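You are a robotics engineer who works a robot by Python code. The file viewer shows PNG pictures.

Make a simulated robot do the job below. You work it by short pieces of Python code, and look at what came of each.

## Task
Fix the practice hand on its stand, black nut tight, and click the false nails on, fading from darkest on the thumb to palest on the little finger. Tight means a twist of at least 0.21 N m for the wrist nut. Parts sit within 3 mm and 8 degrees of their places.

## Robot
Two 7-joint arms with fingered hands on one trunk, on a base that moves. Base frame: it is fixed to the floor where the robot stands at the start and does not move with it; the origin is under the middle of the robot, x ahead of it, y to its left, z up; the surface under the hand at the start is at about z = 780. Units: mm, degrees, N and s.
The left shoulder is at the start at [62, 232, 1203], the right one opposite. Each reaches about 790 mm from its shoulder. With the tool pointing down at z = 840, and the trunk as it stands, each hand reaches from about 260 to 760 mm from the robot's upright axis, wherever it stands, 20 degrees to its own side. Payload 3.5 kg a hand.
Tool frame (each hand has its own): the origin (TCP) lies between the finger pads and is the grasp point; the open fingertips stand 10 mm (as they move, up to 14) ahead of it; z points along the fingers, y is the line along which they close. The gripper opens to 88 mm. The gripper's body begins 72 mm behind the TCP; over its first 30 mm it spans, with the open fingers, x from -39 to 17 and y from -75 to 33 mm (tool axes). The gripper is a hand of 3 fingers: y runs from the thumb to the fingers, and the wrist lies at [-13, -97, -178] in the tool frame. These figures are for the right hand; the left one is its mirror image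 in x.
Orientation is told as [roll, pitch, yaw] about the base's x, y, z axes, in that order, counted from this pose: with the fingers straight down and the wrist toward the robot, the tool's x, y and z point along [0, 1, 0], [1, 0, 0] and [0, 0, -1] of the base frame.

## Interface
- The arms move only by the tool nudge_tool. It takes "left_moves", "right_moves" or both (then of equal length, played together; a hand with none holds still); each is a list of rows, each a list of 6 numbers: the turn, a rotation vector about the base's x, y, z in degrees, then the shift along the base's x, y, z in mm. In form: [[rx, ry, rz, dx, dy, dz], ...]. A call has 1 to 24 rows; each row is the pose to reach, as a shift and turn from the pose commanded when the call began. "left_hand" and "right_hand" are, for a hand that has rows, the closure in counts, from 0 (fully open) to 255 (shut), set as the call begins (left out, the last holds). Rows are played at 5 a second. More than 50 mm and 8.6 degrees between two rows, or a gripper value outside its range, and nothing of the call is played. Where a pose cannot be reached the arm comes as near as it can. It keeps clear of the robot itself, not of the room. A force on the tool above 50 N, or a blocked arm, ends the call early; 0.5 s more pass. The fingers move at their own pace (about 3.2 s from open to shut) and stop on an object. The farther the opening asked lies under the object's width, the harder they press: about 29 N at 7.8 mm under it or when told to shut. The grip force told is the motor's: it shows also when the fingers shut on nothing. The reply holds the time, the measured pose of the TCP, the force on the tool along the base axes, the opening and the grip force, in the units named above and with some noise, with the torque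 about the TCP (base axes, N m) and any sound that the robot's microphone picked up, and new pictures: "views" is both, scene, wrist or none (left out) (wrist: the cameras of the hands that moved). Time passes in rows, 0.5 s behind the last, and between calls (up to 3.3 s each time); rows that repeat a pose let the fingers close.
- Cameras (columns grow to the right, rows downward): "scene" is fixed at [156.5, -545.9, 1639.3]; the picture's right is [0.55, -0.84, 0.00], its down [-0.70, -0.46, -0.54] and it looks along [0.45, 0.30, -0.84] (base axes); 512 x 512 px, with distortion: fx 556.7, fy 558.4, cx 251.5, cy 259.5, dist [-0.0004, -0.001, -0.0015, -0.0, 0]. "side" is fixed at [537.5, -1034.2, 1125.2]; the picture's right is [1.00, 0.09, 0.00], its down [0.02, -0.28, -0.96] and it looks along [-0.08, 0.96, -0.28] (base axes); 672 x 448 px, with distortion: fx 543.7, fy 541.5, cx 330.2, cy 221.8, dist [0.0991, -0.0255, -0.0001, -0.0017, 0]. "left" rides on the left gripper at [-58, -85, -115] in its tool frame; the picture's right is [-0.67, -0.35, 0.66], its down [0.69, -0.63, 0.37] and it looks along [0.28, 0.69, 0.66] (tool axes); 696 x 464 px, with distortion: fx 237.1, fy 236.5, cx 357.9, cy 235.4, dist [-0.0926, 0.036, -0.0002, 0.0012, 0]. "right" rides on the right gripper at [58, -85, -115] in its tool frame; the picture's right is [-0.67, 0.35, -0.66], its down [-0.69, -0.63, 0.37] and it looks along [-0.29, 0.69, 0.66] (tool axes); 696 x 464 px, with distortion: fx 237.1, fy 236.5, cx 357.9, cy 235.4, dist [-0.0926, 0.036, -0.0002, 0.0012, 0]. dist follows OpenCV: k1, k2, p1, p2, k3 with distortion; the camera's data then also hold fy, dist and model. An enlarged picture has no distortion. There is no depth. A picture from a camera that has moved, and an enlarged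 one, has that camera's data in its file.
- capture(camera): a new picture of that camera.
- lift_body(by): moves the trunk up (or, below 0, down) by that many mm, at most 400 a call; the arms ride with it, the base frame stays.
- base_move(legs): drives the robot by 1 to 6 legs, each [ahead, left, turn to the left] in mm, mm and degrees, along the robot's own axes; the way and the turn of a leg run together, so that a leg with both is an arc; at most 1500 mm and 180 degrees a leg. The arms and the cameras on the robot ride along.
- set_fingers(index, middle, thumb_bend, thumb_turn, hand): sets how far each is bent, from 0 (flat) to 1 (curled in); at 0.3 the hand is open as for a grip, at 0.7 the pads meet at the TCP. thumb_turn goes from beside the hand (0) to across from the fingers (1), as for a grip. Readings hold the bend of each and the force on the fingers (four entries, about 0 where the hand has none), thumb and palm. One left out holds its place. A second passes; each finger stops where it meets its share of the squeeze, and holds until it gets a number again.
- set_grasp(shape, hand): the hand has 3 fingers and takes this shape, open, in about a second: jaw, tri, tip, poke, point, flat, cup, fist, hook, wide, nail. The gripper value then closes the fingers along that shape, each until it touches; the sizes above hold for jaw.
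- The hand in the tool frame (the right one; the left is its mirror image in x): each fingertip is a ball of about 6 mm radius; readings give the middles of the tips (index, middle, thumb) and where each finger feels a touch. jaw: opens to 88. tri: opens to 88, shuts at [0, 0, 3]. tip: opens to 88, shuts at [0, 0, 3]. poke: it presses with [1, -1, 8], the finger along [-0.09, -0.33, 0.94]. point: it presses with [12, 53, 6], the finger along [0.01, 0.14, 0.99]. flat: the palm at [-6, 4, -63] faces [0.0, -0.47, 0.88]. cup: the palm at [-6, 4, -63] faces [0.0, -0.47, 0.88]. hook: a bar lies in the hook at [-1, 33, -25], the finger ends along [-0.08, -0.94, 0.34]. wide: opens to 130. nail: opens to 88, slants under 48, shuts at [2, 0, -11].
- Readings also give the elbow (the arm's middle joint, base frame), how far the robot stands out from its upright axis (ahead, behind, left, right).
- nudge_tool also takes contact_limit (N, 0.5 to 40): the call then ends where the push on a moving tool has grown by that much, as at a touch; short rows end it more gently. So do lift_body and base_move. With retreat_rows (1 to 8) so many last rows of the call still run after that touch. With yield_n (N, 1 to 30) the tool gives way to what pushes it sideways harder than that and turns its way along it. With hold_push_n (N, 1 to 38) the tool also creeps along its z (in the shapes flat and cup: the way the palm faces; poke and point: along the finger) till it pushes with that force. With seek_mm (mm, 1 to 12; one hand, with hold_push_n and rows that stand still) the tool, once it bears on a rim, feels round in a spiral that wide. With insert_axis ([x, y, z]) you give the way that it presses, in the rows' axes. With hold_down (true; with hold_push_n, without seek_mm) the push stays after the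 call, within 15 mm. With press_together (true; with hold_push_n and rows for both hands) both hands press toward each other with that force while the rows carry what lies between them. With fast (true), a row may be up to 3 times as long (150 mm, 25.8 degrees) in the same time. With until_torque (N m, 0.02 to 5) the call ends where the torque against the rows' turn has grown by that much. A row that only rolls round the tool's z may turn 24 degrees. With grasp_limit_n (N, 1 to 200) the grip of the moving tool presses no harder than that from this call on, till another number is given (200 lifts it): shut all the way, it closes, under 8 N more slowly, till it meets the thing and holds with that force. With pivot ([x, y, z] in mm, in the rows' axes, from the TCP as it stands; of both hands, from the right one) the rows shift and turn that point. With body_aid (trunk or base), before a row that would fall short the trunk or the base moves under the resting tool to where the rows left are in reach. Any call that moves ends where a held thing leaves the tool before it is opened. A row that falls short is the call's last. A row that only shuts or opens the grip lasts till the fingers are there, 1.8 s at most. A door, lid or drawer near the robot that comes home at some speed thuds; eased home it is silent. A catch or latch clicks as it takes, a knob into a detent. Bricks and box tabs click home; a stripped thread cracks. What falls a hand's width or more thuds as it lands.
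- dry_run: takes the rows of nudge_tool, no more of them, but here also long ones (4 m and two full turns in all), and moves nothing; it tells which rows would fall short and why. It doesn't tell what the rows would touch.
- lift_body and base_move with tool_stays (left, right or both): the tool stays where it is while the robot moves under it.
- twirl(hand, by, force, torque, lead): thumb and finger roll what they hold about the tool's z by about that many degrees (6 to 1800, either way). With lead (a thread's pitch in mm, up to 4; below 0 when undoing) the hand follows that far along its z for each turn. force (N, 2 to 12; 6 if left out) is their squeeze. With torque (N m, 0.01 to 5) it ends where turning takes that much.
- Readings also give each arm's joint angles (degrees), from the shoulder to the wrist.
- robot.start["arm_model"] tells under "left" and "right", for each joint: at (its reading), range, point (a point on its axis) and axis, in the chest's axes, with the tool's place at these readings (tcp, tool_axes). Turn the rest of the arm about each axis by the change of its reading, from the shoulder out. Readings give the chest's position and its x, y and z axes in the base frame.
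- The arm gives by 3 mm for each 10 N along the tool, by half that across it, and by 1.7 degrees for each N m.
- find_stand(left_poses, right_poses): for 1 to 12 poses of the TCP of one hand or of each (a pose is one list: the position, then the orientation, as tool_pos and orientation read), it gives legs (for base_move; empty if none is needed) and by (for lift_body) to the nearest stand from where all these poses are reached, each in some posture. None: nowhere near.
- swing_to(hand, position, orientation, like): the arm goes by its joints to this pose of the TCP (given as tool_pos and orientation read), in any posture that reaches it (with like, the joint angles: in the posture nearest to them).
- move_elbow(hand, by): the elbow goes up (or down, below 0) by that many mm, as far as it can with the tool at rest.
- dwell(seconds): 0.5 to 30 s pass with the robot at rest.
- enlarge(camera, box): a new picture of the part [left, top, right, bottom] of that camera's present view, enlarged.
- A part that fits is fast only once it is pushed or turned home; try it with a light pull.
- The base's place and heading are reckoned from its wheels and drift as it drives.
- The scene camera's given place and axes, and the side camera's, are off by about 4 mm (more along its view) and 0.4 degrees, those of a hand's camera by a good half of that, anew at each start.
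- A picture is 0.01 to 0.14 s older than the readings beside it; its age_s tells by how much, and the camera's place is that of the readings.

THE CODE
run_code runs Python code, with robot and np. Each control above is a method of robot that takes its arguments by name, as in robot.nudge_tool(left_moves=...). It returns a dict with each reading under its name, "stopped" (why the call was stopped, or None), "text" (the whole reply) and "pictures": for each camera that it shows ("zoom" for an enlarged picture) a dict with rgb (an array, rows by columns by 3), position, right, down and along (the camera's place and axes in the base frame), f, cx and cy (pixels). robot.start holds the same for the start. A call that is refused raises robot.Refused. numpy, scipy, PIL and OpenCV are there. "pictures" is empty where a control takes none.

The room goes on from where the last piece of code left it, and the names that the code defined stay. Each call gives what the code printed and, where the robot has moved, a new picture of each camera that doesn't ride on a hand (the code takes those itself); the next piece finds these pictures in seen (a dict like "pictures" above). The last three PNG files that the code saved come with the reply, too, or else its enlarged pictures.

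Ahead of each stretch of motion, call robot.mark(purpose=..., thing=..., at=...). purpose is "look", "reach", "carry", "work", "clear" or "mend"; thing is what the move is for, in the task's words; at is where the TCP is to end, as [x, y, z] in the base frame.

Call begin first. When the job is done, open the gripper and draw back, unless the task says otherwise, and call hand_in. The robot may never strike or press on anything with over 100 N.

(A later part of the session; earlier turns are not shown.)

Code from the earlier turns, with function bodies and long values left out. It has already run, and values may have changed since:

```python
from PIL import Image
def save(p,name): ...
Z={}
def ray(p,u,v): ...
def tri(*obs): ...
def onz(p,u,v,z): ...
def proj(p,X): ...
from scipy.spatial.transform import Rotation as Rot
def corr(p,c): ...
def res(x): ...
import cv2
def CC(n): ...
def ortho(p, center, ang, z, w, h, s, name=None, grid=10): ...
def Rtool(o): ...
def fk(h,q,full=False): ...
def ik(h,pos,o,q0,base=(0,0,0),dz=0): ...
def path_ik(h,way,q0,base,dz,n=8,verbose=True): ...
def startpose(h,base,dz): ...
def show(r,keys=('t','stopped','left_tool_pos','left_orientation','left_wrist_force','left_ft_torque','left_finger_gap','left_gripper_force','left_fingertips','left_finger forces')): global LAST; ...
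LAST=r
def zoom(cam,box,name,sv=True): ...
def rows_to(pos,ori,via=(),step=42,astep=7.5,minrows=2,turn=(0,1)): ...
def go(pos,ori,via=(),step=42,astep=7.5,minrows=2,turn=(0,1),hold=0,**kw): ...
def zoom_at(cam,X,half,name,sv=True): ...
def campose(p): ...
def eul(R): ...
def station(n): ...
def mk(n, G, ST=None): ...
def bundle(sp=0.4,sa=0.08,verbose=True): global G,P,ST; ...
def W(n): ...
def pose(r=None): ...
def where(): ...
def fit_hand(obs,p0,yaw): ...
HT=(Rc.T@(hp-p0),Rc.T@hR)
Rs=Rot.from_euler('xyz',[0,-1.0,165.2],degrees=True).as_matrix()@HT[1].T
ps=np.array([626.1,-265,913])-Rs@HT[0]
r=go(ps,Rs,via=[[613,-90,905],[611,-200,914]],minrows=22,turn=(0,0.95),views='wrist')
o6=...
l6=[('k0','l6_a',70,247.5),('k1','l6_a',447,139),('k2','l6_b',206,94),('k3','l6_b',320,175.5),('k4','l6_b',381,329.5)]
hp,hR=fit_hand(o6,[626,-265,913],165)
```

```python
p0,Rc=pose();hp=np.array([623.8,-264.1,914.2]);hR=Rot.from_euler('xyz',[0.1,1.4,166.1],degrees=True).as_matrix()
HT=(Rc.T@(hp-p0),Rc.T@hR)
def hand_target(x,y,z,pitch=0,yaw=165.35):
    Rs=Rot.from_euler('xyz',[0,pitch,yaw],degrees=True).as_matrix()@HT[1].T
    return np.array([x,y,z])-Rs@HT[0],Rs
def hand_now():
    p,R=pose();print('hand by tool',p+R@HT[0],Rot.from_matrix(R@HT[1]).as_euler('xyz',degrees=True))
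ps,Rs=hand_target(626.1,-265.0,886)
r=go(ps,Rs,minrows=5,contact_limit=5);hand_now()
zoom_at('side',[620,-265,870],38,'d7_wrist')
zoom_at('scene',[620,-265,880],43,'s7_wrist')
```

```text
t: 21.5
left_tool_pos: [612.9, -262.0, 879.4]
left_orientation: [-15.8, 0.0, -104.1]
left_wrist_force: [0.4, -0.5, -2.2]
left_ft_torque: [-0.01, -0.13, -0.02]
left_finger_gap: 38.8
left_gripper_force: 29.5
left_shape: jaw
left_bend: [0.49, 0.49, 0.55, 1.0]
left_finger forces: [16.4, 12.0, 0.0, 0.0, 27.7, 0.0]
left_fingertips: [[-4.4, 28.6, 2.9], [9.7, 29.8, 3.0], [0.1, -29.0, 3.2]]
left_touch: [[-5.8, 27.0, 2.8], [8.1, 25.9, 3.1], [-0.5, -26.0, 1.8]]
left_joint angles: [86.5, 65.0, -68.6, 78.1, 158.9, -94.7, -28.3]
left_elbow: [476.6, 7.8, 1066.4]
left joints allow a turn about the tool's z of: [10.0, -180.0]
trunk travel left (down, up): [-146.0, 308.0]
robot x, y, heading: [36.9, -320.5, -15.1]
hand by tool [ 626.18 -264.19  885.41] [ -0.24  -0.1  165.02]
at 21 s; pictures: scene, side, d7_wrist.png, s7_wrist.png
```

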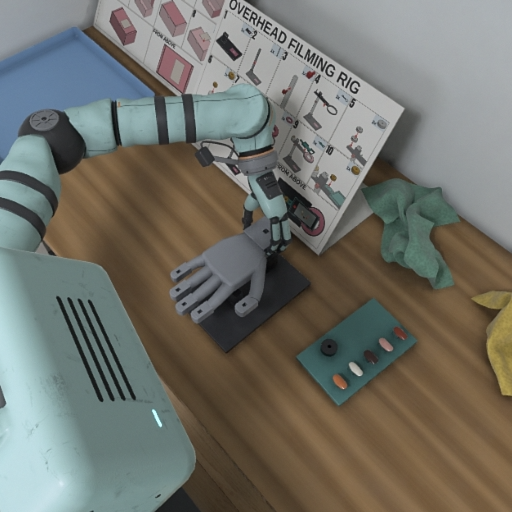

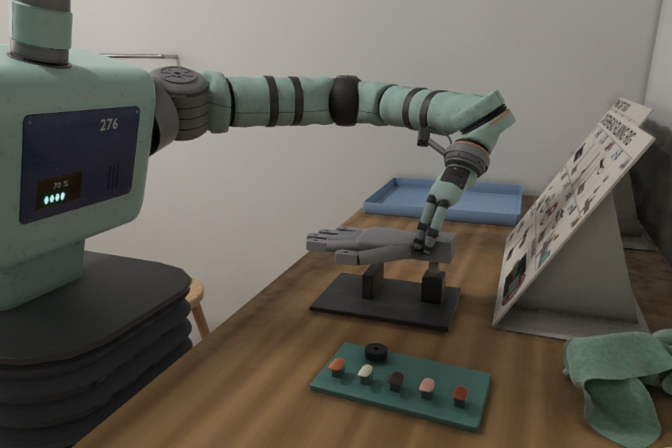

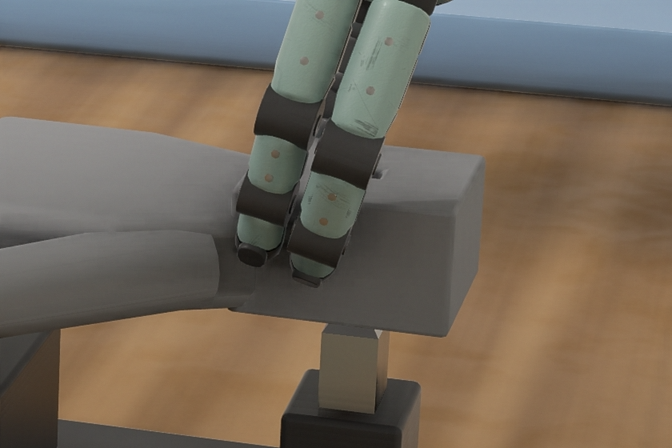

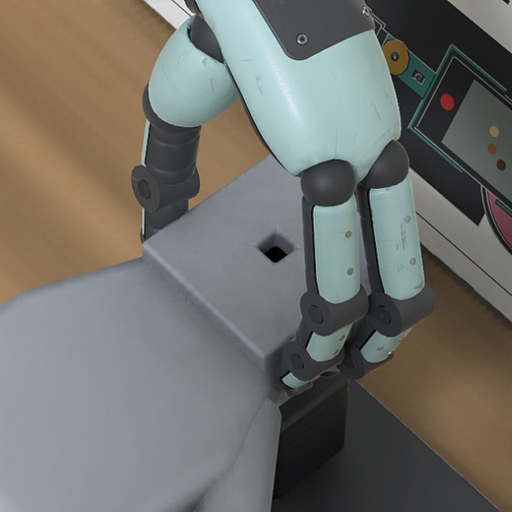

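```python
p,R=pose();hp=p+R@HT[0];hR=R@HT[1]
print(proj(W('d7_wrist'),hp+np.array([[-26,26,0],[-26,26,-31],[-26,-26,0],[27,26,-31]])@hR.T))
print(proj(W('s7_wrist'),hp), onz(W('s7_wrist'),277,246,hp[2]))
```

```text
[[455.71 216.94]
 [447.77 339.3 ]
 [484.42 155.4 ]
 [229.57 313.43]]
[[276.09 247.46]] [ 626.73 -264.11  885.41]
at 21 s; pictures: none, as the robot has not moved
```

```python
rows=[[0,0,0.1,-0.2,-0.8,-3]]+[[0,0,0.3,-0.2,-0.8,-z] for z in (7,12,17,22,27,30,32)]
r=robot.nudge_tool(left_moves=rows,contact_limit=8);print(r['stopped']);show(r);hand_now()
zoom_at('side',[560,-255,850],60,'d8_hand')
zoom_at('scene',[620,-265,860],43,'s8_wrist')
```

```text
stopped in row 8 (left hand): the force on the tool changed by as much as was asked; the commanded pose now lies on the row's line, as far along as the tool got
t: 23.8
left_tool_pos: [612.1, -263.1, 853.2]
left_orientation: [-15.9, -0.1, -103.6]
left_wrist_force: [0.4, 3.1, -0.3]
left_ft_torque: [0.08, -0.11, -0.02]
left_finger_gap: 38.8
left_gripper_force: 28.8
left_shape: jaw
left_bend: [0.49, 0.49, 0.55, 1.0]
left_finger forces: [16.4, 11.4, 0.0, 0.1, 29.6, 0.0]
left_fingertips: [[-4.4, 28.6, 2.9], [9.7, 29.8, 3.0], [0.1, -29.0, 3.2]]
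left_touch: [[-6.2, 25.6, 2.7], [9.6, 26.5, 2.8], [0.1, -26.2, 2.0]]
left_joint angles: [83.5, 63.4, -68.2, 77.1, 156.3, -92.2, -30.5]
left_elbow: [474.6, 4.3, 1050.9]
left joints allow a turn about the tool's z of: [20.0, -190.0]
trunk travel left (down, up): [-146.0, 309.0]
robot x, y, heading: [36.9, -320.5, -15.1]
stopped in row 8 (left hand): the force on the tool changed by as much as was asked; the commanded pose now lies on the row's line, as far along as the tool got
hand by tool [ 627.09 -266.02  858.38] [ -0.06  -0.22 165.55]
at 24 s; pictures: scene, side, d8_hand.png, s8_wrist.png
```

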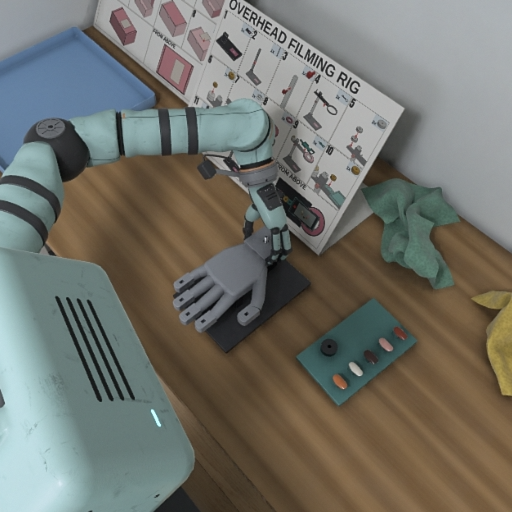

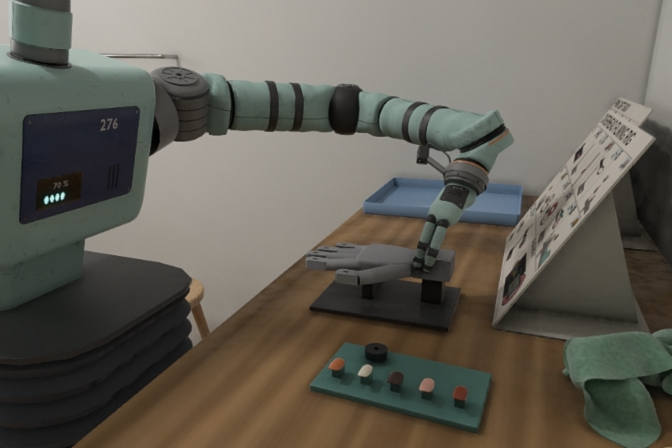

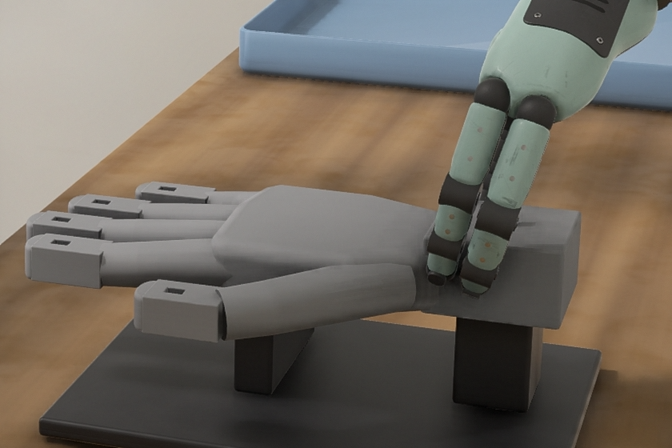

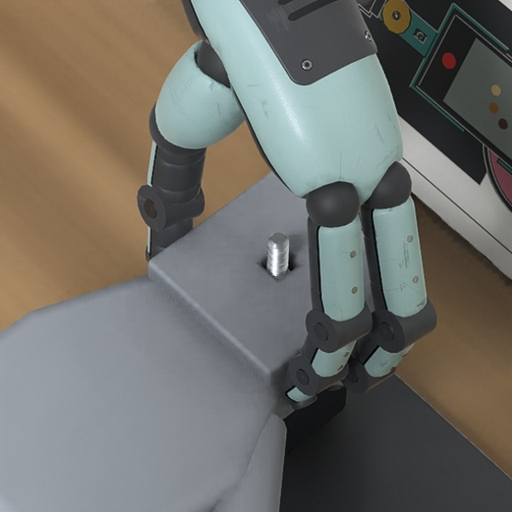

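```python
p0,_=pose()
robot.mark(purpose='clear',thing='practice hand',at=[float(p0[0]),float(p0[1]),900])
r=robot.nudge_tool(left_moves=[[0]*6],left_hand=55);print(r['stopped'],r['left_finger_gap'])
robot.mark(purpose='reach',thing='black nut',at=[542.6,-443.4,797])
r=go([542.6,-443.4,838],[0,0,-33.8],via=[p0+[2,0,42],[598,-320,905],[555,-420,875]],turn=(0.15,0.9),minrows=12,step=30);print(r['stopped'])
r=robot.set_grasp(shape='tip',hand='left');show(r);where()
zoom_at('side',[560,-255,850],60,'d9_hand')
zoom_at('left',P['nut'],60,'l9_nut')
Z['l9_full']=robot.capture(camera='left')['pictures']['left'];save(Z['l9_full'],'l9_full.png')
```

```text
None 68.2
t: 29.4
left_tool_pos: [544.5, -445.6, 838.2]
left_orientation: [0.2, -0.2, -33.7]
left_wrist_force: [0.8, 0.4, 0.4]
left_ft_torque: [-0.02, -0.02, 0.03]
left_finger_gap: 68.0
left_gripper_force: 0.0
left_shape: jaw
left_bend: [0.39, 0.39, 0.4, 0.98]
left_finger forces: [0.0, 0.0, 0.0, 0.0, 0.0, 0.1]
left_fingertips: [[-5.6, 40.0, 4.1], [8.4, 39.9, 3.6], [0.4, -41.6, 1.6]]
left_joint angles: [104.2, 45.9, -90.8, 113.2, 72.6, -75.9, 106.3]
left_elbow: [503.1, -105.9, 1101.0]
left joints allow a turn about the tool's z of: [150.0, -80.0]
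trunk travel left (down, up): [-146.0, 309.0]
robot x, y, heading: [36.9, -320.5, -15.2]
None
t: 30.3
left_tool_pos: [544.5, -445.6, 838.2]
left_orientation: [0.2, -0.2, -33.7]
left_wrist_force: [0.1, 0.3, 0.0]
left_ft_torque: [0.0, -0.02, 0.0]
left_finger_gap: 75.6
left_gripper_force: 0.1
left_shape: tip
left_bend: [0.31, 0.9, 0.35, 0.98]
left_finger forces: [0.1, 0.0, 0.0, 0.1, 0.0, 0.1]
left_fingertips: [[0.6, 49.5, 1.2], [7.8, -2.8, -34.8], [0.0, -50.5, 0.5]]
left_joint angles: [104.2, 45.9, -90.8, 113.2, 72.6, -75.9, 106.3]
left_elbow: [503.1, -105.9, 1101.0]
trunk travel left (down, up): [-146.0, 309.0]
robot x, y, heading: [36.9, -320.5, -15.2]
cam-pose [ 541.64 -446.16  837.21] [  0.14  -0.11 -33.91]
at 31 s; pictures: scene, side, d9_hand.png, l9_nut.png, l9_full.png
```

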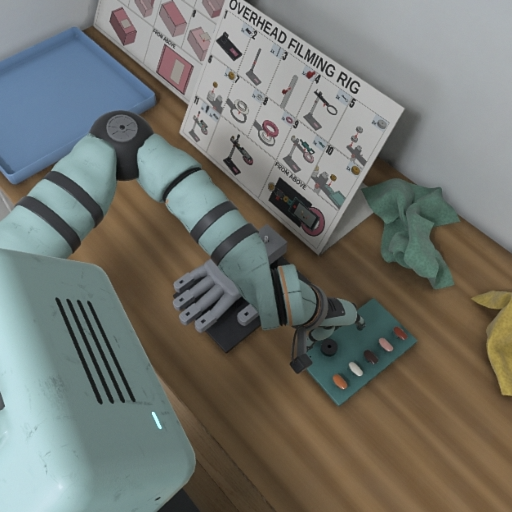

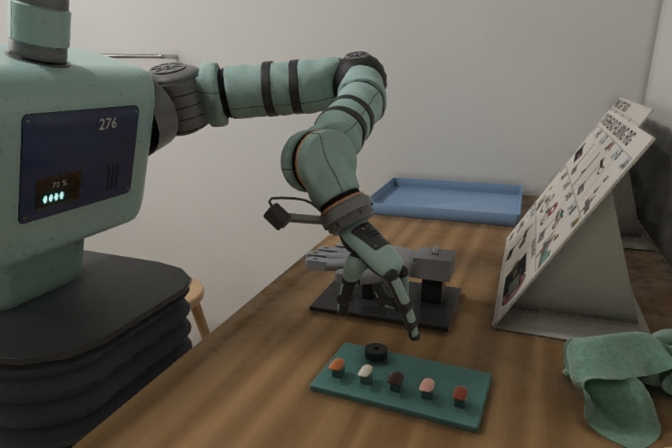

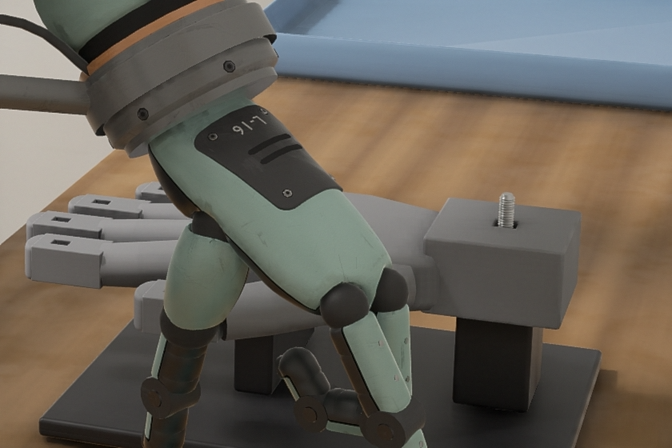

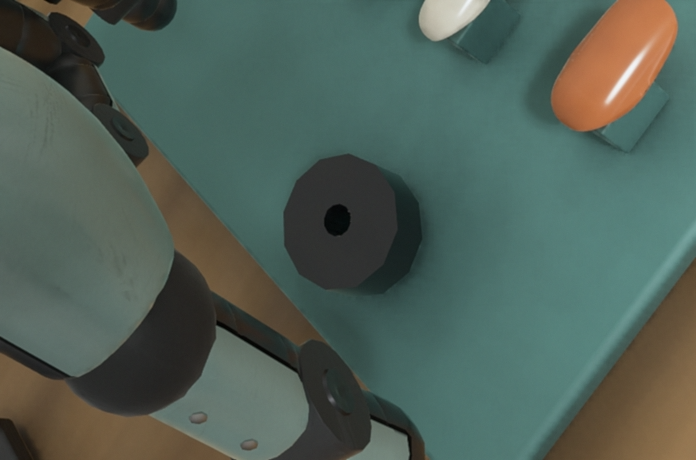

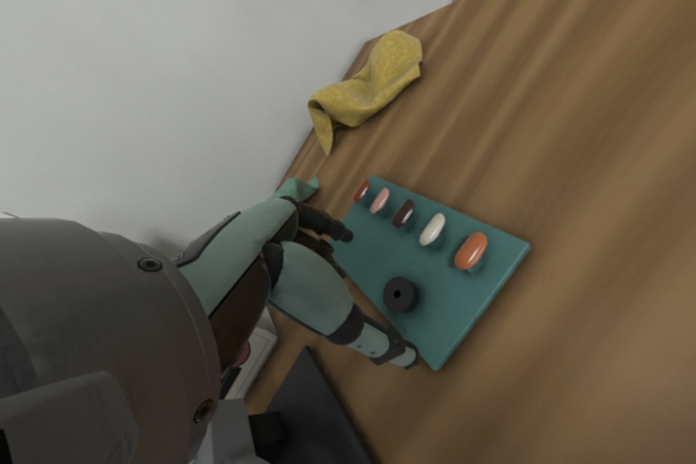

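```python
print(onz(W('l9_nut'),337.5,220,P['nut'][2]),P['nut'])
zoom('left',[400,195,540,290],'l9_nailsA')
zoom('left',[335,165,451,242],'l9_nailsB')
zoom('side',[320,290,440,370],'d9_tips')
p0,R=pose();tp=p0+np.array(LAST['left_fingertips'])@R.T;print(proj(W('d9_tips'),tp))
p0,R=pose(LAST);tp=p0+np.array(LAST['left_fingertips'])@R.T;print(proj(W('d9_tips'),tp))
```

```text
[ 542.72 -443.84  799.03] [ 542.59 -443.35  799.03]
[[522.06 243.33]
 [327.45   0.11]
 [122.55 107.18]]
[[537.1  237.31]
 [340.93  -5.01]
 [135.32 103.01]]
at 33 s; pictures: l9_nailsA.png, l9_nailsB.png, d9_tips.png
```

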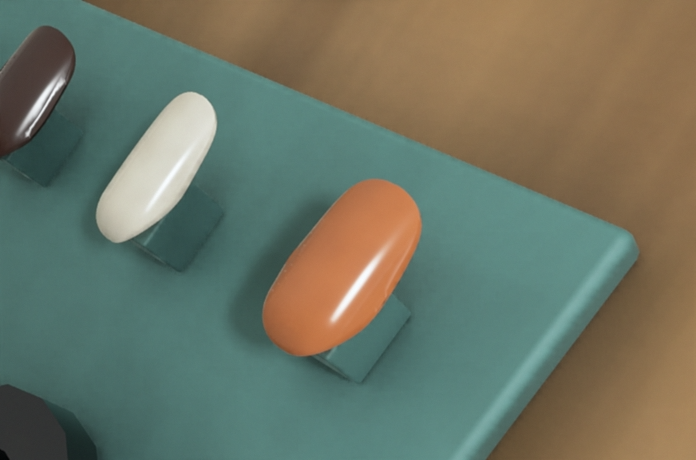

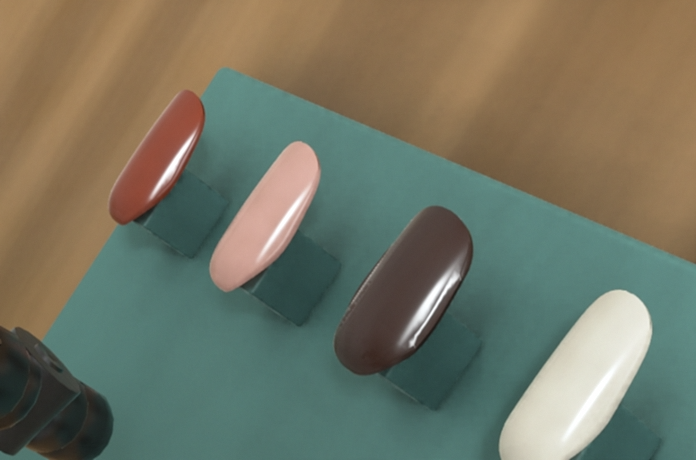

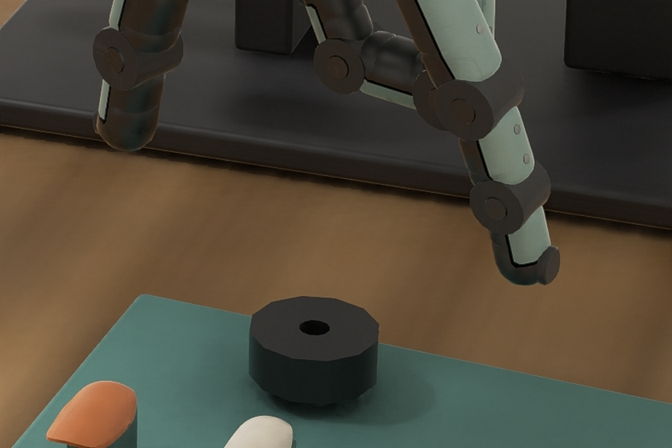

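```python
r=go([542.4,-443.6,799.8],[0,0,-33.8],minrows=6,left_hand=120);where()
zoom('side',[320,305,440,385],'d10_tips')
zoom_at('left',P['nut'],50,'l10_nut')
```

```text
t: 36.7
left_tool_pos: [543.3, -439.7, 799.9]
left_orientation: [0.2, -0.1, -33.7]
left_wrist_force: [1.3, 0.4, -0.4]
left_ft_torque: [-0.01, 0.01, -0.02]
left_finger_gap: 45.6
left_gripper_force: 0.1
left_shape: tip
left_bend: [0.49, 0.93, 0.49, 1.0]
left_finger forces: [0.1, 0.0, 0.0, 0.1, 0.0, 0.0]
left_fingertips: [[0.3, 29.2, 3.4], [8.8, -2.3, -40.3], [-0.4, -30.8, 2.8]]
left_joint angles: [100.5, 44.7, -93.3, 112.3, 66.3, -73.8, 107.8]
left_elbow: [503.6, -108.2, 1079.1]
left joints allow a turn about the tool's z of: [40.0, -80.0]
trunk travel left (down, up): [-146.0, 309.0]
robot x, y, heading: [36.9, -320.5, -15.2]
cam-pose [ 543.57 -441.48  799.75] [  0.17  -0.05 -33.86]
at 37 s; pictures: scene, side, d10_tips.png, l10_nut.png
```

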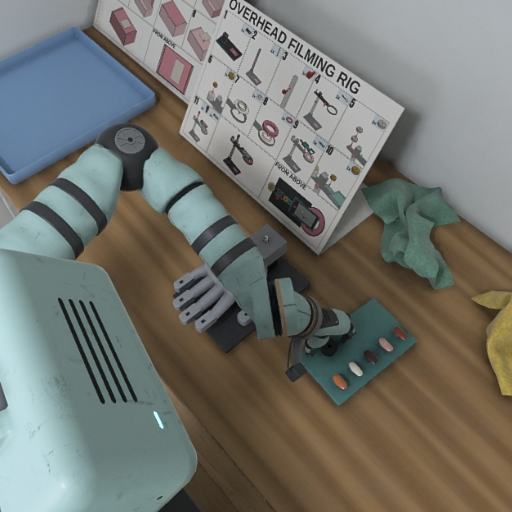

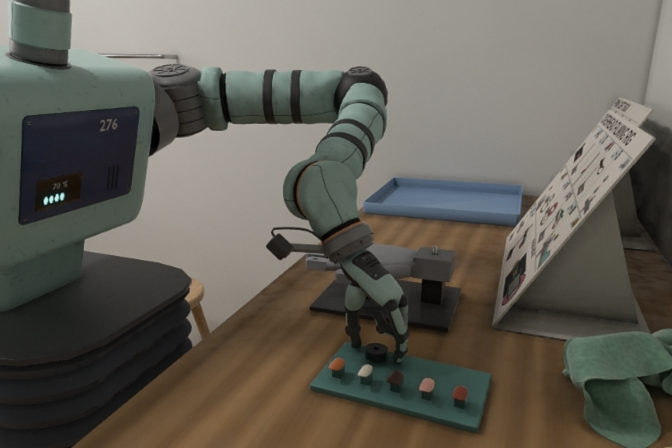

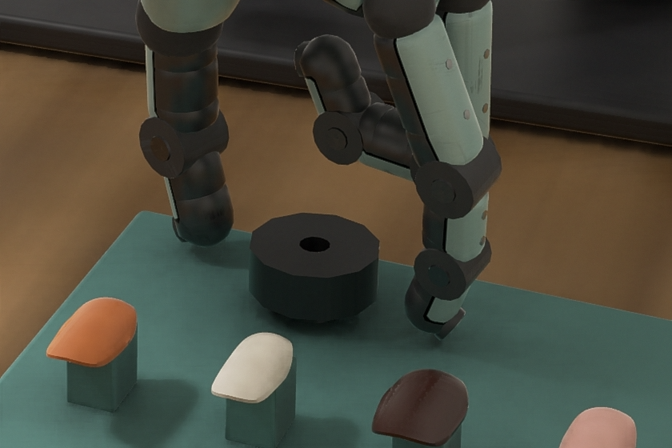

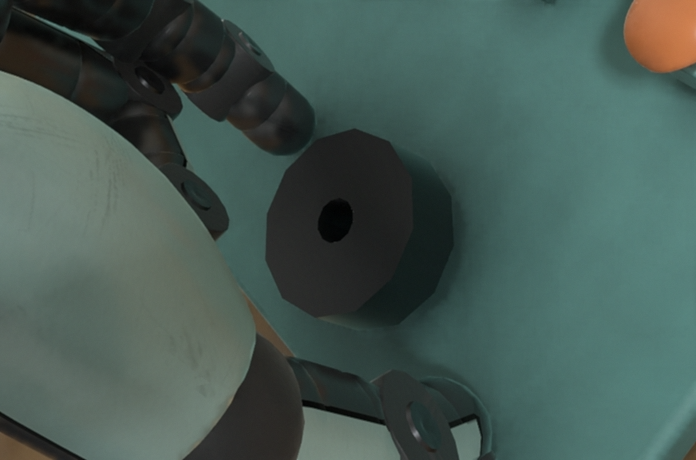

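```python
print(onz(W('l10_nut'),335.5,220.5,P['nut'][2]),tri((W('l10_nut'),335.5,220.5),(W('d10_tips'),315,244)))
p0,R=pose();tp=p0+np.array(LAST['left_fingertips'])@R.T;print(tp);print(proj(W('d10_tips'),tp),proj(W('l10_nut'),tp))
print(tri((W('l10_nut'),281,119),(W('d10_tips'),434,304)),tri((W('l10_nut'),446,424),(W('d10_tips'),205,217)))
def crop(n,c,h=80,s=4,pts=()):
    im=Z[n]['rgb'];M=np.array([[s,0,-(c[0]-h)*s],[0,s,-(c[1]-h)*s]],float)
    o=cv2.warpAffine(np.ascontiguousarray(im),M,(2*h*s,2*h*s),flags=cv2.INTER_CUBIC)
    o=(255*(o/255.)**0.6).astype(np.uint8)
    for u,v in pts: cv2.drawMarker(o,(int(round((u-c[0]+h)*s)),int(round((v-c[1]+h)*s))),(255,0,0),cv2.MARKER_CROSS,12,1)
    return o
```

```text
[ 544.38 -444.01  799.03] (array([ 542.9, -444.2,  799.9]), [0.5, 0.5])
[[ 567.99 -457.5   796.37]
 [ 546.47 -432.97  840.07]
 [ 517.78 -424.65  796.92]]
[[436.92 294.27]
 [337.87  46.87]
 [201.79 205.5 ]] [[275.36 109.79]
 [ 79.33 217.89]
 [438.11 425.17]]
(array([ 567.8, -456.7,  794. ]), [0.4, 0.4]) (array([ 518.5, -424.8,  794.3]), [0.0, 0.0])
at 37 s; pictures: none, as the robot has not moved
```

```python
r=robot.nudge_tool(left_moves=[[0,0,0,-1.2,-2.6,0.3]]*2,left_hand=152);show(r);where()
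zoom('side',[320,305,440,385],'d11_tips')
zoom_at('left',P['nut'],50,'l11_nut')
TOFF=np.array([0.4,0,2.5])
def tips(r=None):
    p0,R=pose();return p0+(np.array((r or LAST)['left_fingertips'])+TOFF)@R.T
tp=tips();print(tp,(tp[0]+tp[2])/2);print(proj(W('d11_tips'),tp),proj(W('l11_nut'),tp))
```

```text
t: 37.6
left_tool_pos: [543.0, -444.4, 798.7]
left_orientation: [0.2, -0.2, -33.7]
left_wrist_force: [-0.4, -0.6, -1.0]
left_ft_torque: [0.02, 0.0, 0.0]
left_finger_gap: 34.8
left_gripper_force: 0.0
left_shape: tip
left_bend: [0.55, 0.93, 0.55, 1.0]
left_finger forces: [0.0, 0.0, 0.0, 0.0, 0.1, 0.1]
left_fingertips: [[0.3, 21.9, 2.9], [6.8, -3.0, -40.1], [0.0, -22.9, 2.4]]
left_joint angles: [100.7, 44.2, -93.2, 112.0, 66.5, -74.0, 108.0]
left_elbow: [503.1, -113.0, 1080.1]
left joints allow a turn about the tool's z of: [40.0, -80.0]
trunk travel left (down, up): [-146.0, 309.0]
robot x, y, heading: [36.9, -320.5, -15.2]
cam-pose [ 542.72 -444.18  799.78] [  0.21  -0.12 -33.97]
[[ 561.3  -455.82  794.43]
 [ 544.12 -436.6   837.4 ]
 [ 523.97 -431.04  794.84]] [ 542.64 -443.43  794.63]
[[404.07 297.1 ]
 [326.45  65.48]
 [228.97 229.52]] [[308.44 129.46]
 [117.41 203.14]
 [427.24 361.91]]
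at 38 s; pictures: scene, side, d11_tips.png, l11_nut.png
```

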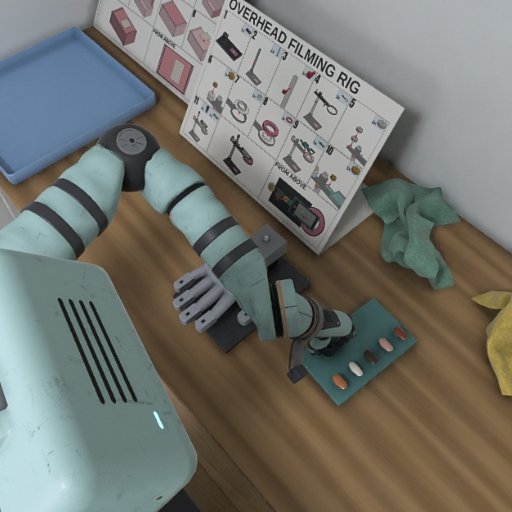

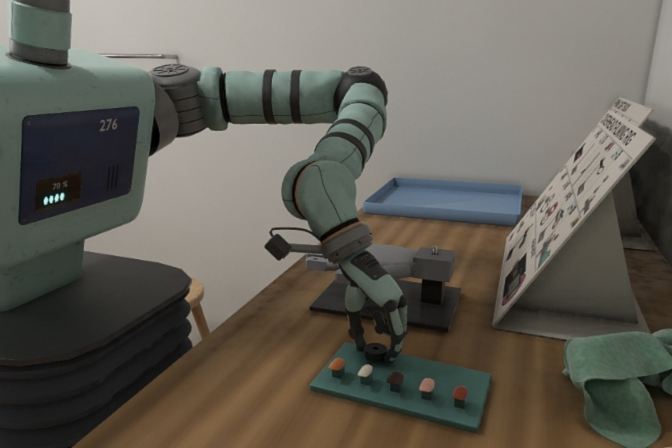

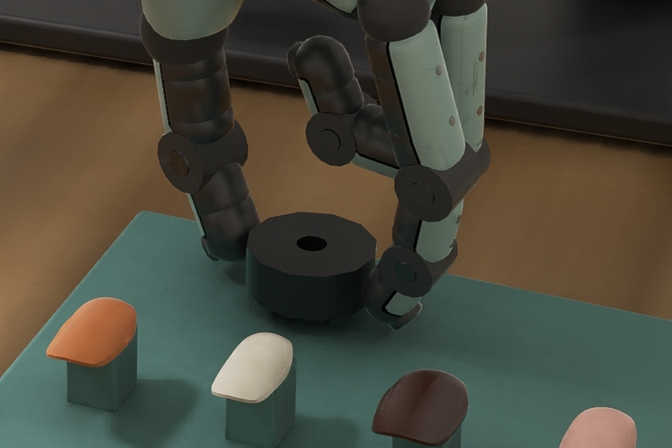

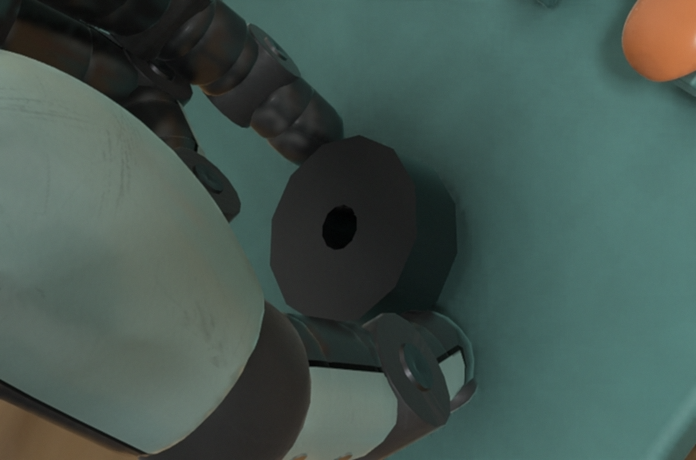

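```python
r=robot.nudge_tool(left_moves=[[0]*6],left_hand=255,grasp_limit_n=10);show(r);where()
zoom('side',[320,305,440,385],'d12_tips')
zoom_at('left',P['nut'],50,'l12_nut')
tp=tips();print(tp,(tp[0]+tp[2])/2)
```

```text
t: 38.9
left_tool_pos: [543.0, -444.3, 798.6]
left_orientation: [0.2, -0.2, -33.7]
left_wrist_force: [0.9, -0.3, -0.2]
left_mean force: [-0.02, -0.07, 0.05]
left_ft_torque: [0.01, 0.02, 0.02]
left_finger_gap: 23.6
left_gripper_force: 10.0
left_shape: tip
left_bend: [0.59, 0.96, 0.59, 1.0]
left_finger forces: [9.6, 0.0, 0.1, 0.1, 9.5, 0.0]
left_fingertips: [[0.4, 16.9, 3.0], [6.5, -2.6, -43.3], [-0.4, -16.8, 2.2]]
left_touch: [[0.1, 14.2, 3.9], -, [-0.3, -13.2, 2.6]]
left_joint angles: [100.7, 44.2, -93.2, 112.0, 66.5, -74.0, 108.0]
left_elbow: [503.1, -113.0, 1080.1]
left joints allow a turn about the tool's z of: [40.0, -80.0]
trunk travel left (down, up): [-146.0, 309.0]
robot x, y, heading: [36.9, -320.5, -15.2]
cam-pose [ 542.71 -444.15  799.67] [  0.21  -0.11 -33.96]
[[ 557.2  -452.92  794.21]
 [ 544.26 -437.06  840.49]
 [ 528.8  -434.76  794.94]] [ 543.   -443.84  794.57]
at 39 s; pictures: scene, side, d12_tips.png, l12_nut.png
```

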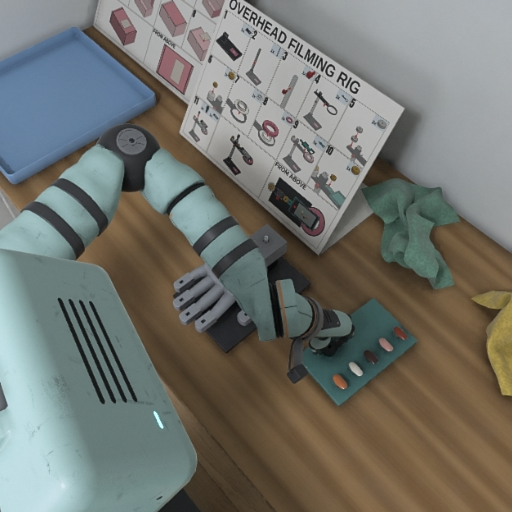

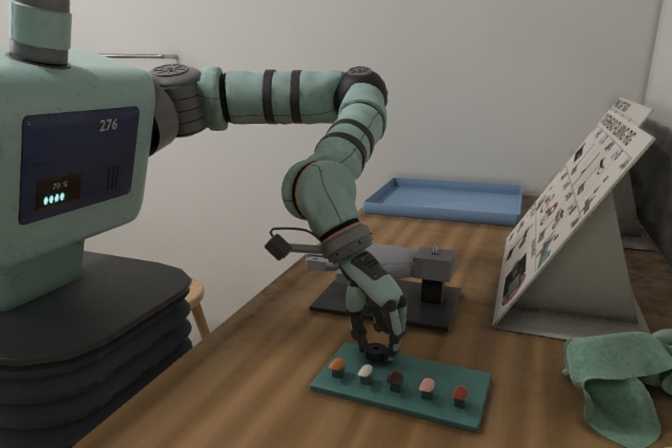

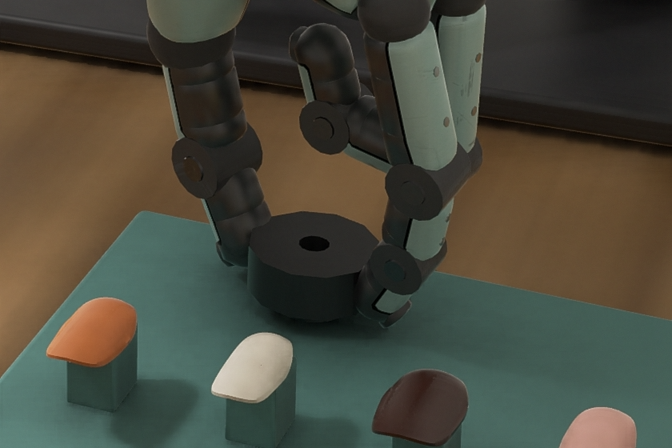

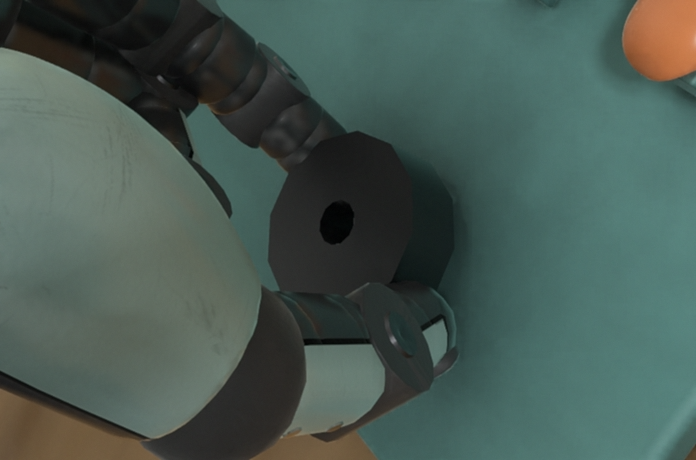

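```python
n0=tri((W('l12_nut'),337,222.5),(W('d12_tips'),314.5,243.5));print(n0)
p0,R=pose();NT=R.T@(n0[0]-p0);print(NT)
robot.mark(purpose='carry',thing='black nut',at=[626,-265,886])
r=go([626.0,-265.0,893],[0,0,-33.9],via=[p0+[0,2,30],[575,-380,890],[618,-283,905]],minrows=12,step=30);where()
zoom_at('side',[626,-265,885],38,'d13_nut')
zoom_at('left',[626,-265,885],45,'l13_nut')
zoom_at('scene',[626,-265,885],43,'s13_nut')
```

```text
(array([ 542.8, -443.9,  799.9]), [0.4, 0.4])
[ 0.26 -0.07 -0.23]
t: 42.5
left_tool_pos: [625.1, -264.6, 894.6]
left_orientation: [-0.1, 0.2, -33.5]
left_wrist_force: [0.0, 0.1, -0.2]
left_ft_torque: [0.01, -0.03, 0.0]
left_finger_gap: 22.6
left_gripper_force: 10.4
left_shape: tip
left_bend: [0.6, 1.0, 0.61, 1.0]
left_finger forces: [9.0, 0.0, 0.0, 0.0, 9.0, 0.0]
left_fingertips: [[0.4, 16.9, 3.0], [7.0, -2.0, -49.3], [1.5, -16.5, 2.3]]
left_touch: [[-0.2, 14.2, 3.0], -, [1.0, -13.3, 2.2]]
left_joint angles: [101.6, 80.8, -87.7, 117.6, 84.6, -58.7, 68.2]
left_elbow: [434.0, 56.5, 1137.6]
left joints allow a turn about the tool's z of: [110.0, -120.0]
trunk travel left (down, up): [-146.0, 309.0]
robot x, y, heading: [36.9, -320.5, -15.1]
cam-pose [ 623.71 -265.53  894.55] [  0.01   0.18 -33.67]
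at 42 s; pictures: scene, side, d13_nut.png, l13_nut.png, s13_nut.png
```

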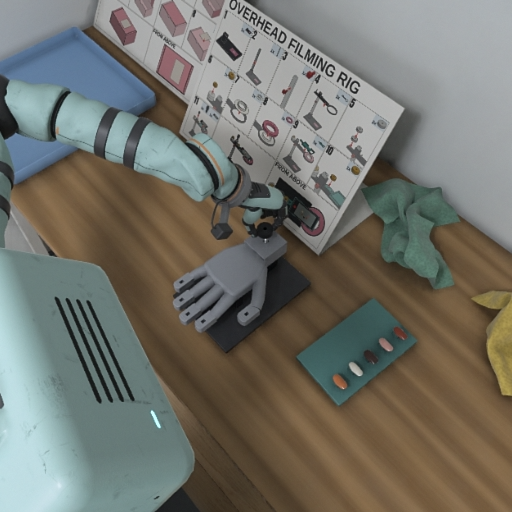

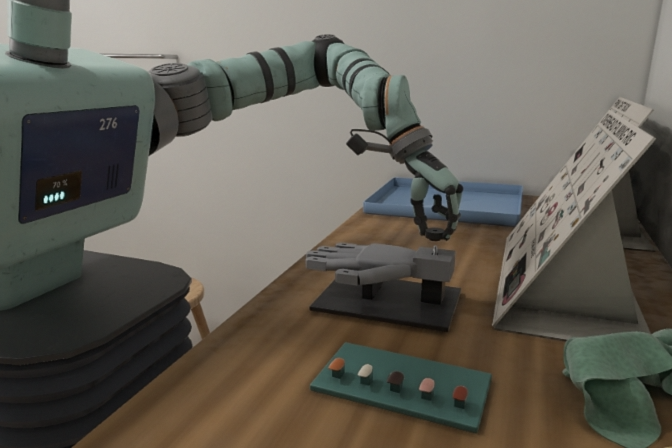

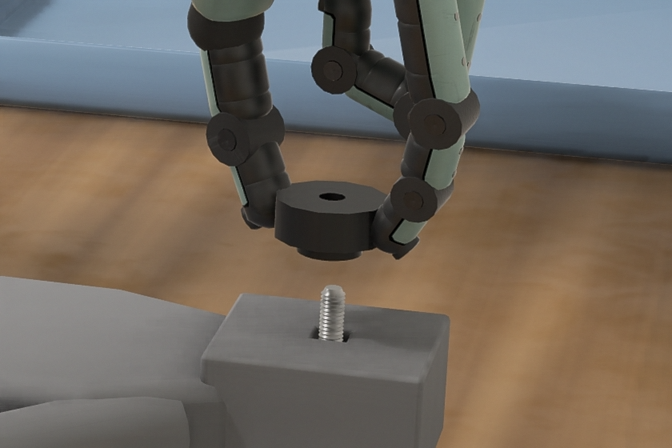

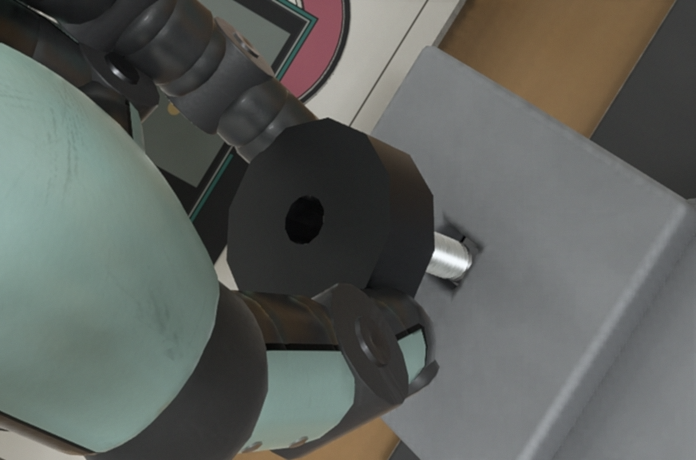

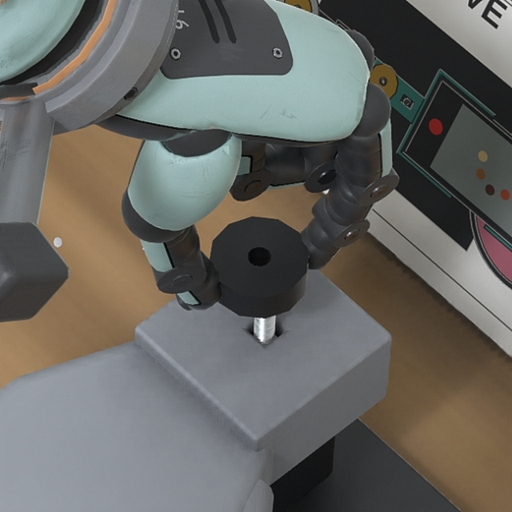

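```python
print('nut sd',tri((W('s13_nut'),259,256.5),(W('d13_nut'),332,197)))
print('nut all',tri((W('s13_nut'),259,256.5),(W('d13_nut'),332,197),(W('l13_nut'),304.5,219.5)))
print('hole sd',tri((W('s13_nut'),265,333),(W('d13_nut'),330.5,335)))
print('hole all',tri((W('s13_nut'),265,333),(W('d13_nut'),330.5,335),(W('l13_nut'),453,260)))
print('stud',proj(W('d13_nut'),P['stud']),P['stud'])
def ring(c,r,R=np.eye(3),a0=-108.8,n=12):
    a=np.radians(a0+np.arange(n)*360/n);return c+np.c_[r*np.cos(a),r*np.sin(a),0*a]@R.T
c=tri((W('s13_nut'),259,256.5),(W('d13_nut'),332,197))[0]
ims=[]
for n,cc in[('s13_nut',(259,256.5)),('d13_nut',(332,197)),('l13_nut',(304.5,219.5))]:
    pts=proj(W(n),np.r_[ring(c,14),ring(c-[0,0,12],14)]);pts+=np.array(cc)-proj(W(n),c)[0]
    ims.append(crop(n,(int(cc[0])+10,int(cc[1])+10),130,2,pts))
Image.fromarray(np.hstack(ims)).save('o1.png')
```

```text
nut sd (array([ 624.8, -263.2,  893.9]), [0.1, 0.1])
nut all (array([ 624.6, -263.9,  894.2]), [0.6, 0.2, 0.5])
hole sd (array([ 625.6, -265.8,  858.5]), [0.5, 0.5])
hole all (array([ 625.5, -266.1,  858.6]), [0.5, 0.6, 0.2])
stud [[333.08 287.3 ]] [ 626.14 -264.97  870.97]
at 42 s; pictures: o1.png
```

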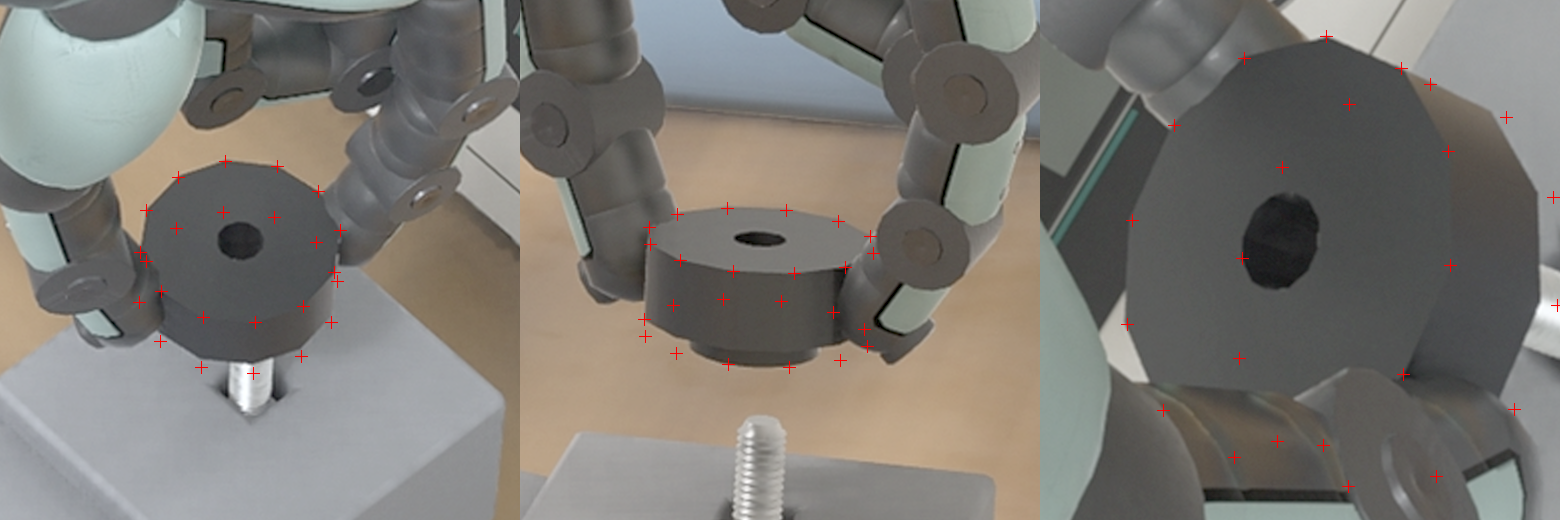

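```python
r=robot.nudge_tool(left_moves=[[0,0,0,0.8,-1.1,-3],[0,0,0,1.3,-1.8,-7]]);show(r);where()
zoom_at('side',[626,-265,885],38,'d14_nut')
zoom_at('left',[626,-265,885],45,'l14_nut')
zoom_at('scene',[626,-265,885],43,'s14_nut')
def track(n0,uv,n1,guess,h=22,sr=40):
    a=cv2.cvtColor(Z[n0]['rgb'],cv2.COLOR_RGB2GRAY).astype(np.float32);b=cv2.cvtColor(Z[n1]['rgb'],cv2.COLOR_RGB2GRAY).astype(np.float32)
    s=Z[n1]['f']/Z[n0]['f']
    M=np.array([[s,0,h-uv[0]*s],[0,s,h-uv[1]*s]]);t=cv2.warpAffine(a,M,(2*h+1,2*h+1),flags=cv2.INTER_CUBIC)
    g=np.round(guess);w=cv2.getRectSubPix(b,(2*(h+sr)+1,)*2,(float(g[0]),float(g[1])))
    m=cv2.matchTemplate(w,t,cv2.TM_CCOEFF_NORMED);y,x=np.unravel_index(m[1:-1,1:-1].argmax(),(m.shape[0]-2,m.shape[1]-2));x+=1;y+=1
    dx=0.5*(m[y,x-1]-m[y,x+1])/(m[y,x-1]-2*m[y,x]+m[y,x+1]);dy=0.5*(m[y-1,x]-m[y+1,x])/(m[y-1,x]-2*m[y,x]+m[y+1,x])
    return g[0]+x+dx-sr,g[1]+y+dy-sr,float(m[y,x])
def nut_now(k,guess):
    o=[]
    for c,uv in[('s',(259,256.5)),('d',(332,197)),('l',(304.5,219.5))]:
        n=c+k+'_nut';u,v,q=track(c+'13_nut',uv,n,proj(W(n),guess)[0],h=30 if c=='l' else 20,sr=20);print(n,round(u,1),round(v,1),round(q,2));o.append((W(n),u,v))
    print(tri(*o[:2]),tri(*o))
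nut_now('14',[626,-265.3,887])
```

```text
t: 43.4
left_tool_pos: [625.5, -267.3, 885.8]
left_orientation: [-0.1, 0.2, -33.5]
left_wrist_force: [0.1, -1.2, -0.1]
left_ft_torque: [0.0, 0.04, 0.01]
left_finger_gap: 22.6
left_gripper_force: 9.8
left_shape: tip
left_bend: [0.6, 1.0, 0.61, 1.0]
left_finger forces: [9.1, 0.0, 0.0, 0.0, 9.0, 0.1]
left_fingertips: [[0.4, 16.9, 3.0], [7.0, -2.0, -49.3], [1.5, -16.5, 2.3]]
left_touch: [[-0.1, 13.6, 2.5], -, [0.7, -13.1, 1.6]]
left_joint angles: [100.7, 79.9, -87.8, 117.2, 83.2, -58.2, 68.9]
left_elbow: [440.3, 54.6, 1133.9]
left joints allow a turn about the tool's z of: [110.0, -120.0]
trunk travel left (down, up): [-146.0, 309.0]
robot x, y, heading: [36.9, -320.5, -15.2]
cam-pose [ 625.87 -267.44  886.91] [  0.05   0.23 -33.69]
s14_nut 268.2 274.1 0.98
d14_nut 335.0 229.0 0.98
l14_nut 334.7 214.6 0.98
(array([ 625.7, -265.8,  886.4]), [0.1, 0.1]) (array([ 625.8, -266.1,  886.9]), [0.4, 0.3, 0.6])
at 43 s; pictures: scene, side, d14_nut.png, l14_nut.png, s14_nut.png
```

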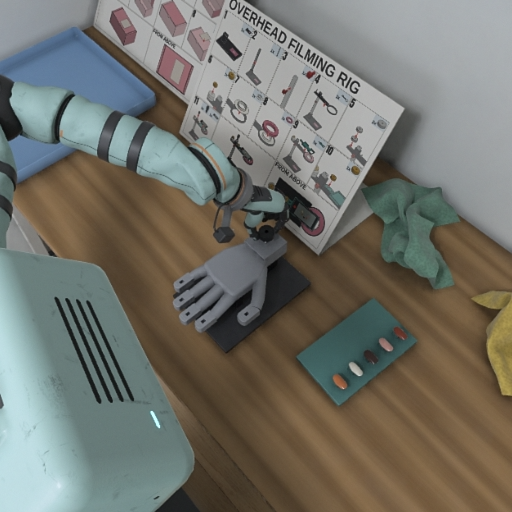

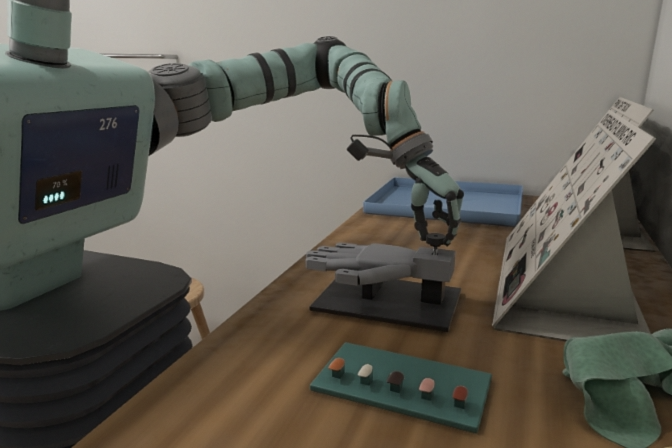

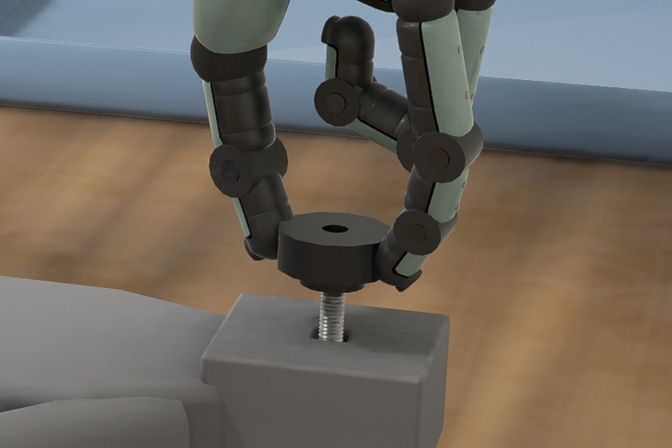

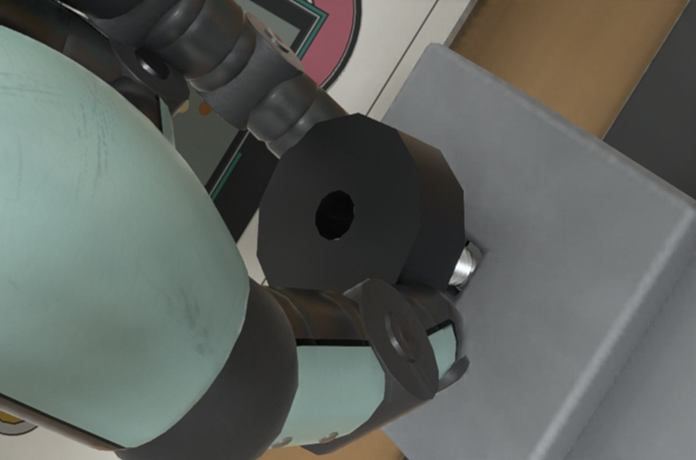

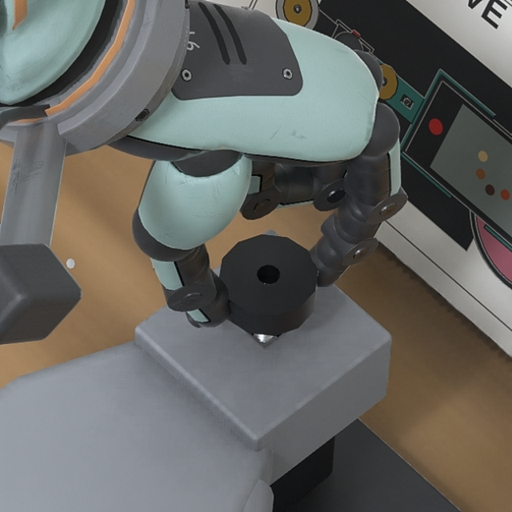

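```python
rows=[[0,0,0,0,0.4,-z] for z in np.arange(1.5,14,1.2)]
r=robot.nudge_tool(left_moves=rows,contact_limit=3);show(r);p0,_=where()
zoom_at('side',[626,-265,885],38,'d15_nut')
zoom_at('left',[626,-265,882],45,'l15_nut')
zoom_at('scene',[626,-265,885],43,'s15_nut')
nut_now('15',[626,-265.3,p0[2]])
```

```text
t: 46.1
left_tool_pos: [626.2, -267.0, 877.1]
left_orientation: [-0.1, 0.2, -33.5]
left_wrist_force: [-0.1, -0.8, 1.3]
left_ft_torque: [0.0, 0.03, 0.0]
left_finger_gap: 22.7
left_gripper_force: 10.5
left_shape: tip
left_bend: [0.6, 1.0, 0.61, 1.0]
left_finger forces: [9.8, 0.0, 0.0, 0.0, 9.7, 0.0]
left_fingertips: [[0.4, 16.9, 3.0], [7.0, -2.0, -49.3], [1.5, -16.5, 2.3]]
left_touch: [[0.0, 13.8, 3.0], -, [0.8, -13.2, 2.4]]
left_joint angles: [99.3, 79.6, -87.9, 117.0, 81.2, -57.3, 69.3]
left_elbow: [439.2, 54.4, 1128.4]
left joints allow a turn about the tool's z of: [110.0, -120.0]
trunk travel left (down, up): [-146.0, 308.0]
robot x, y, heading: [36.9, -320.5, -15.2]
stopped in row 11 (left hand): the force on the tool changed by as much as was asked; the commanded pose now lies on the row's line, as far along as the tool got
cam-pose [ 625.32 -265.86  878.44] [  0.15   0.14 -33.62]
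s15_nut 265.9 291.7 0.98
d15_nut 334.9 264.9 0.97
l15_nut 358.8 235.3 0.94
(array([ 626.2, -265. ,  876.9]), [0.1, 0.1]) (array([ 626.5, -265. ,  877.2]), [0.5, 0.3, 0.8])
at 46 s; pictures: scene, side, d15_nut.png, l15_nut.png, s15_nut.png
```

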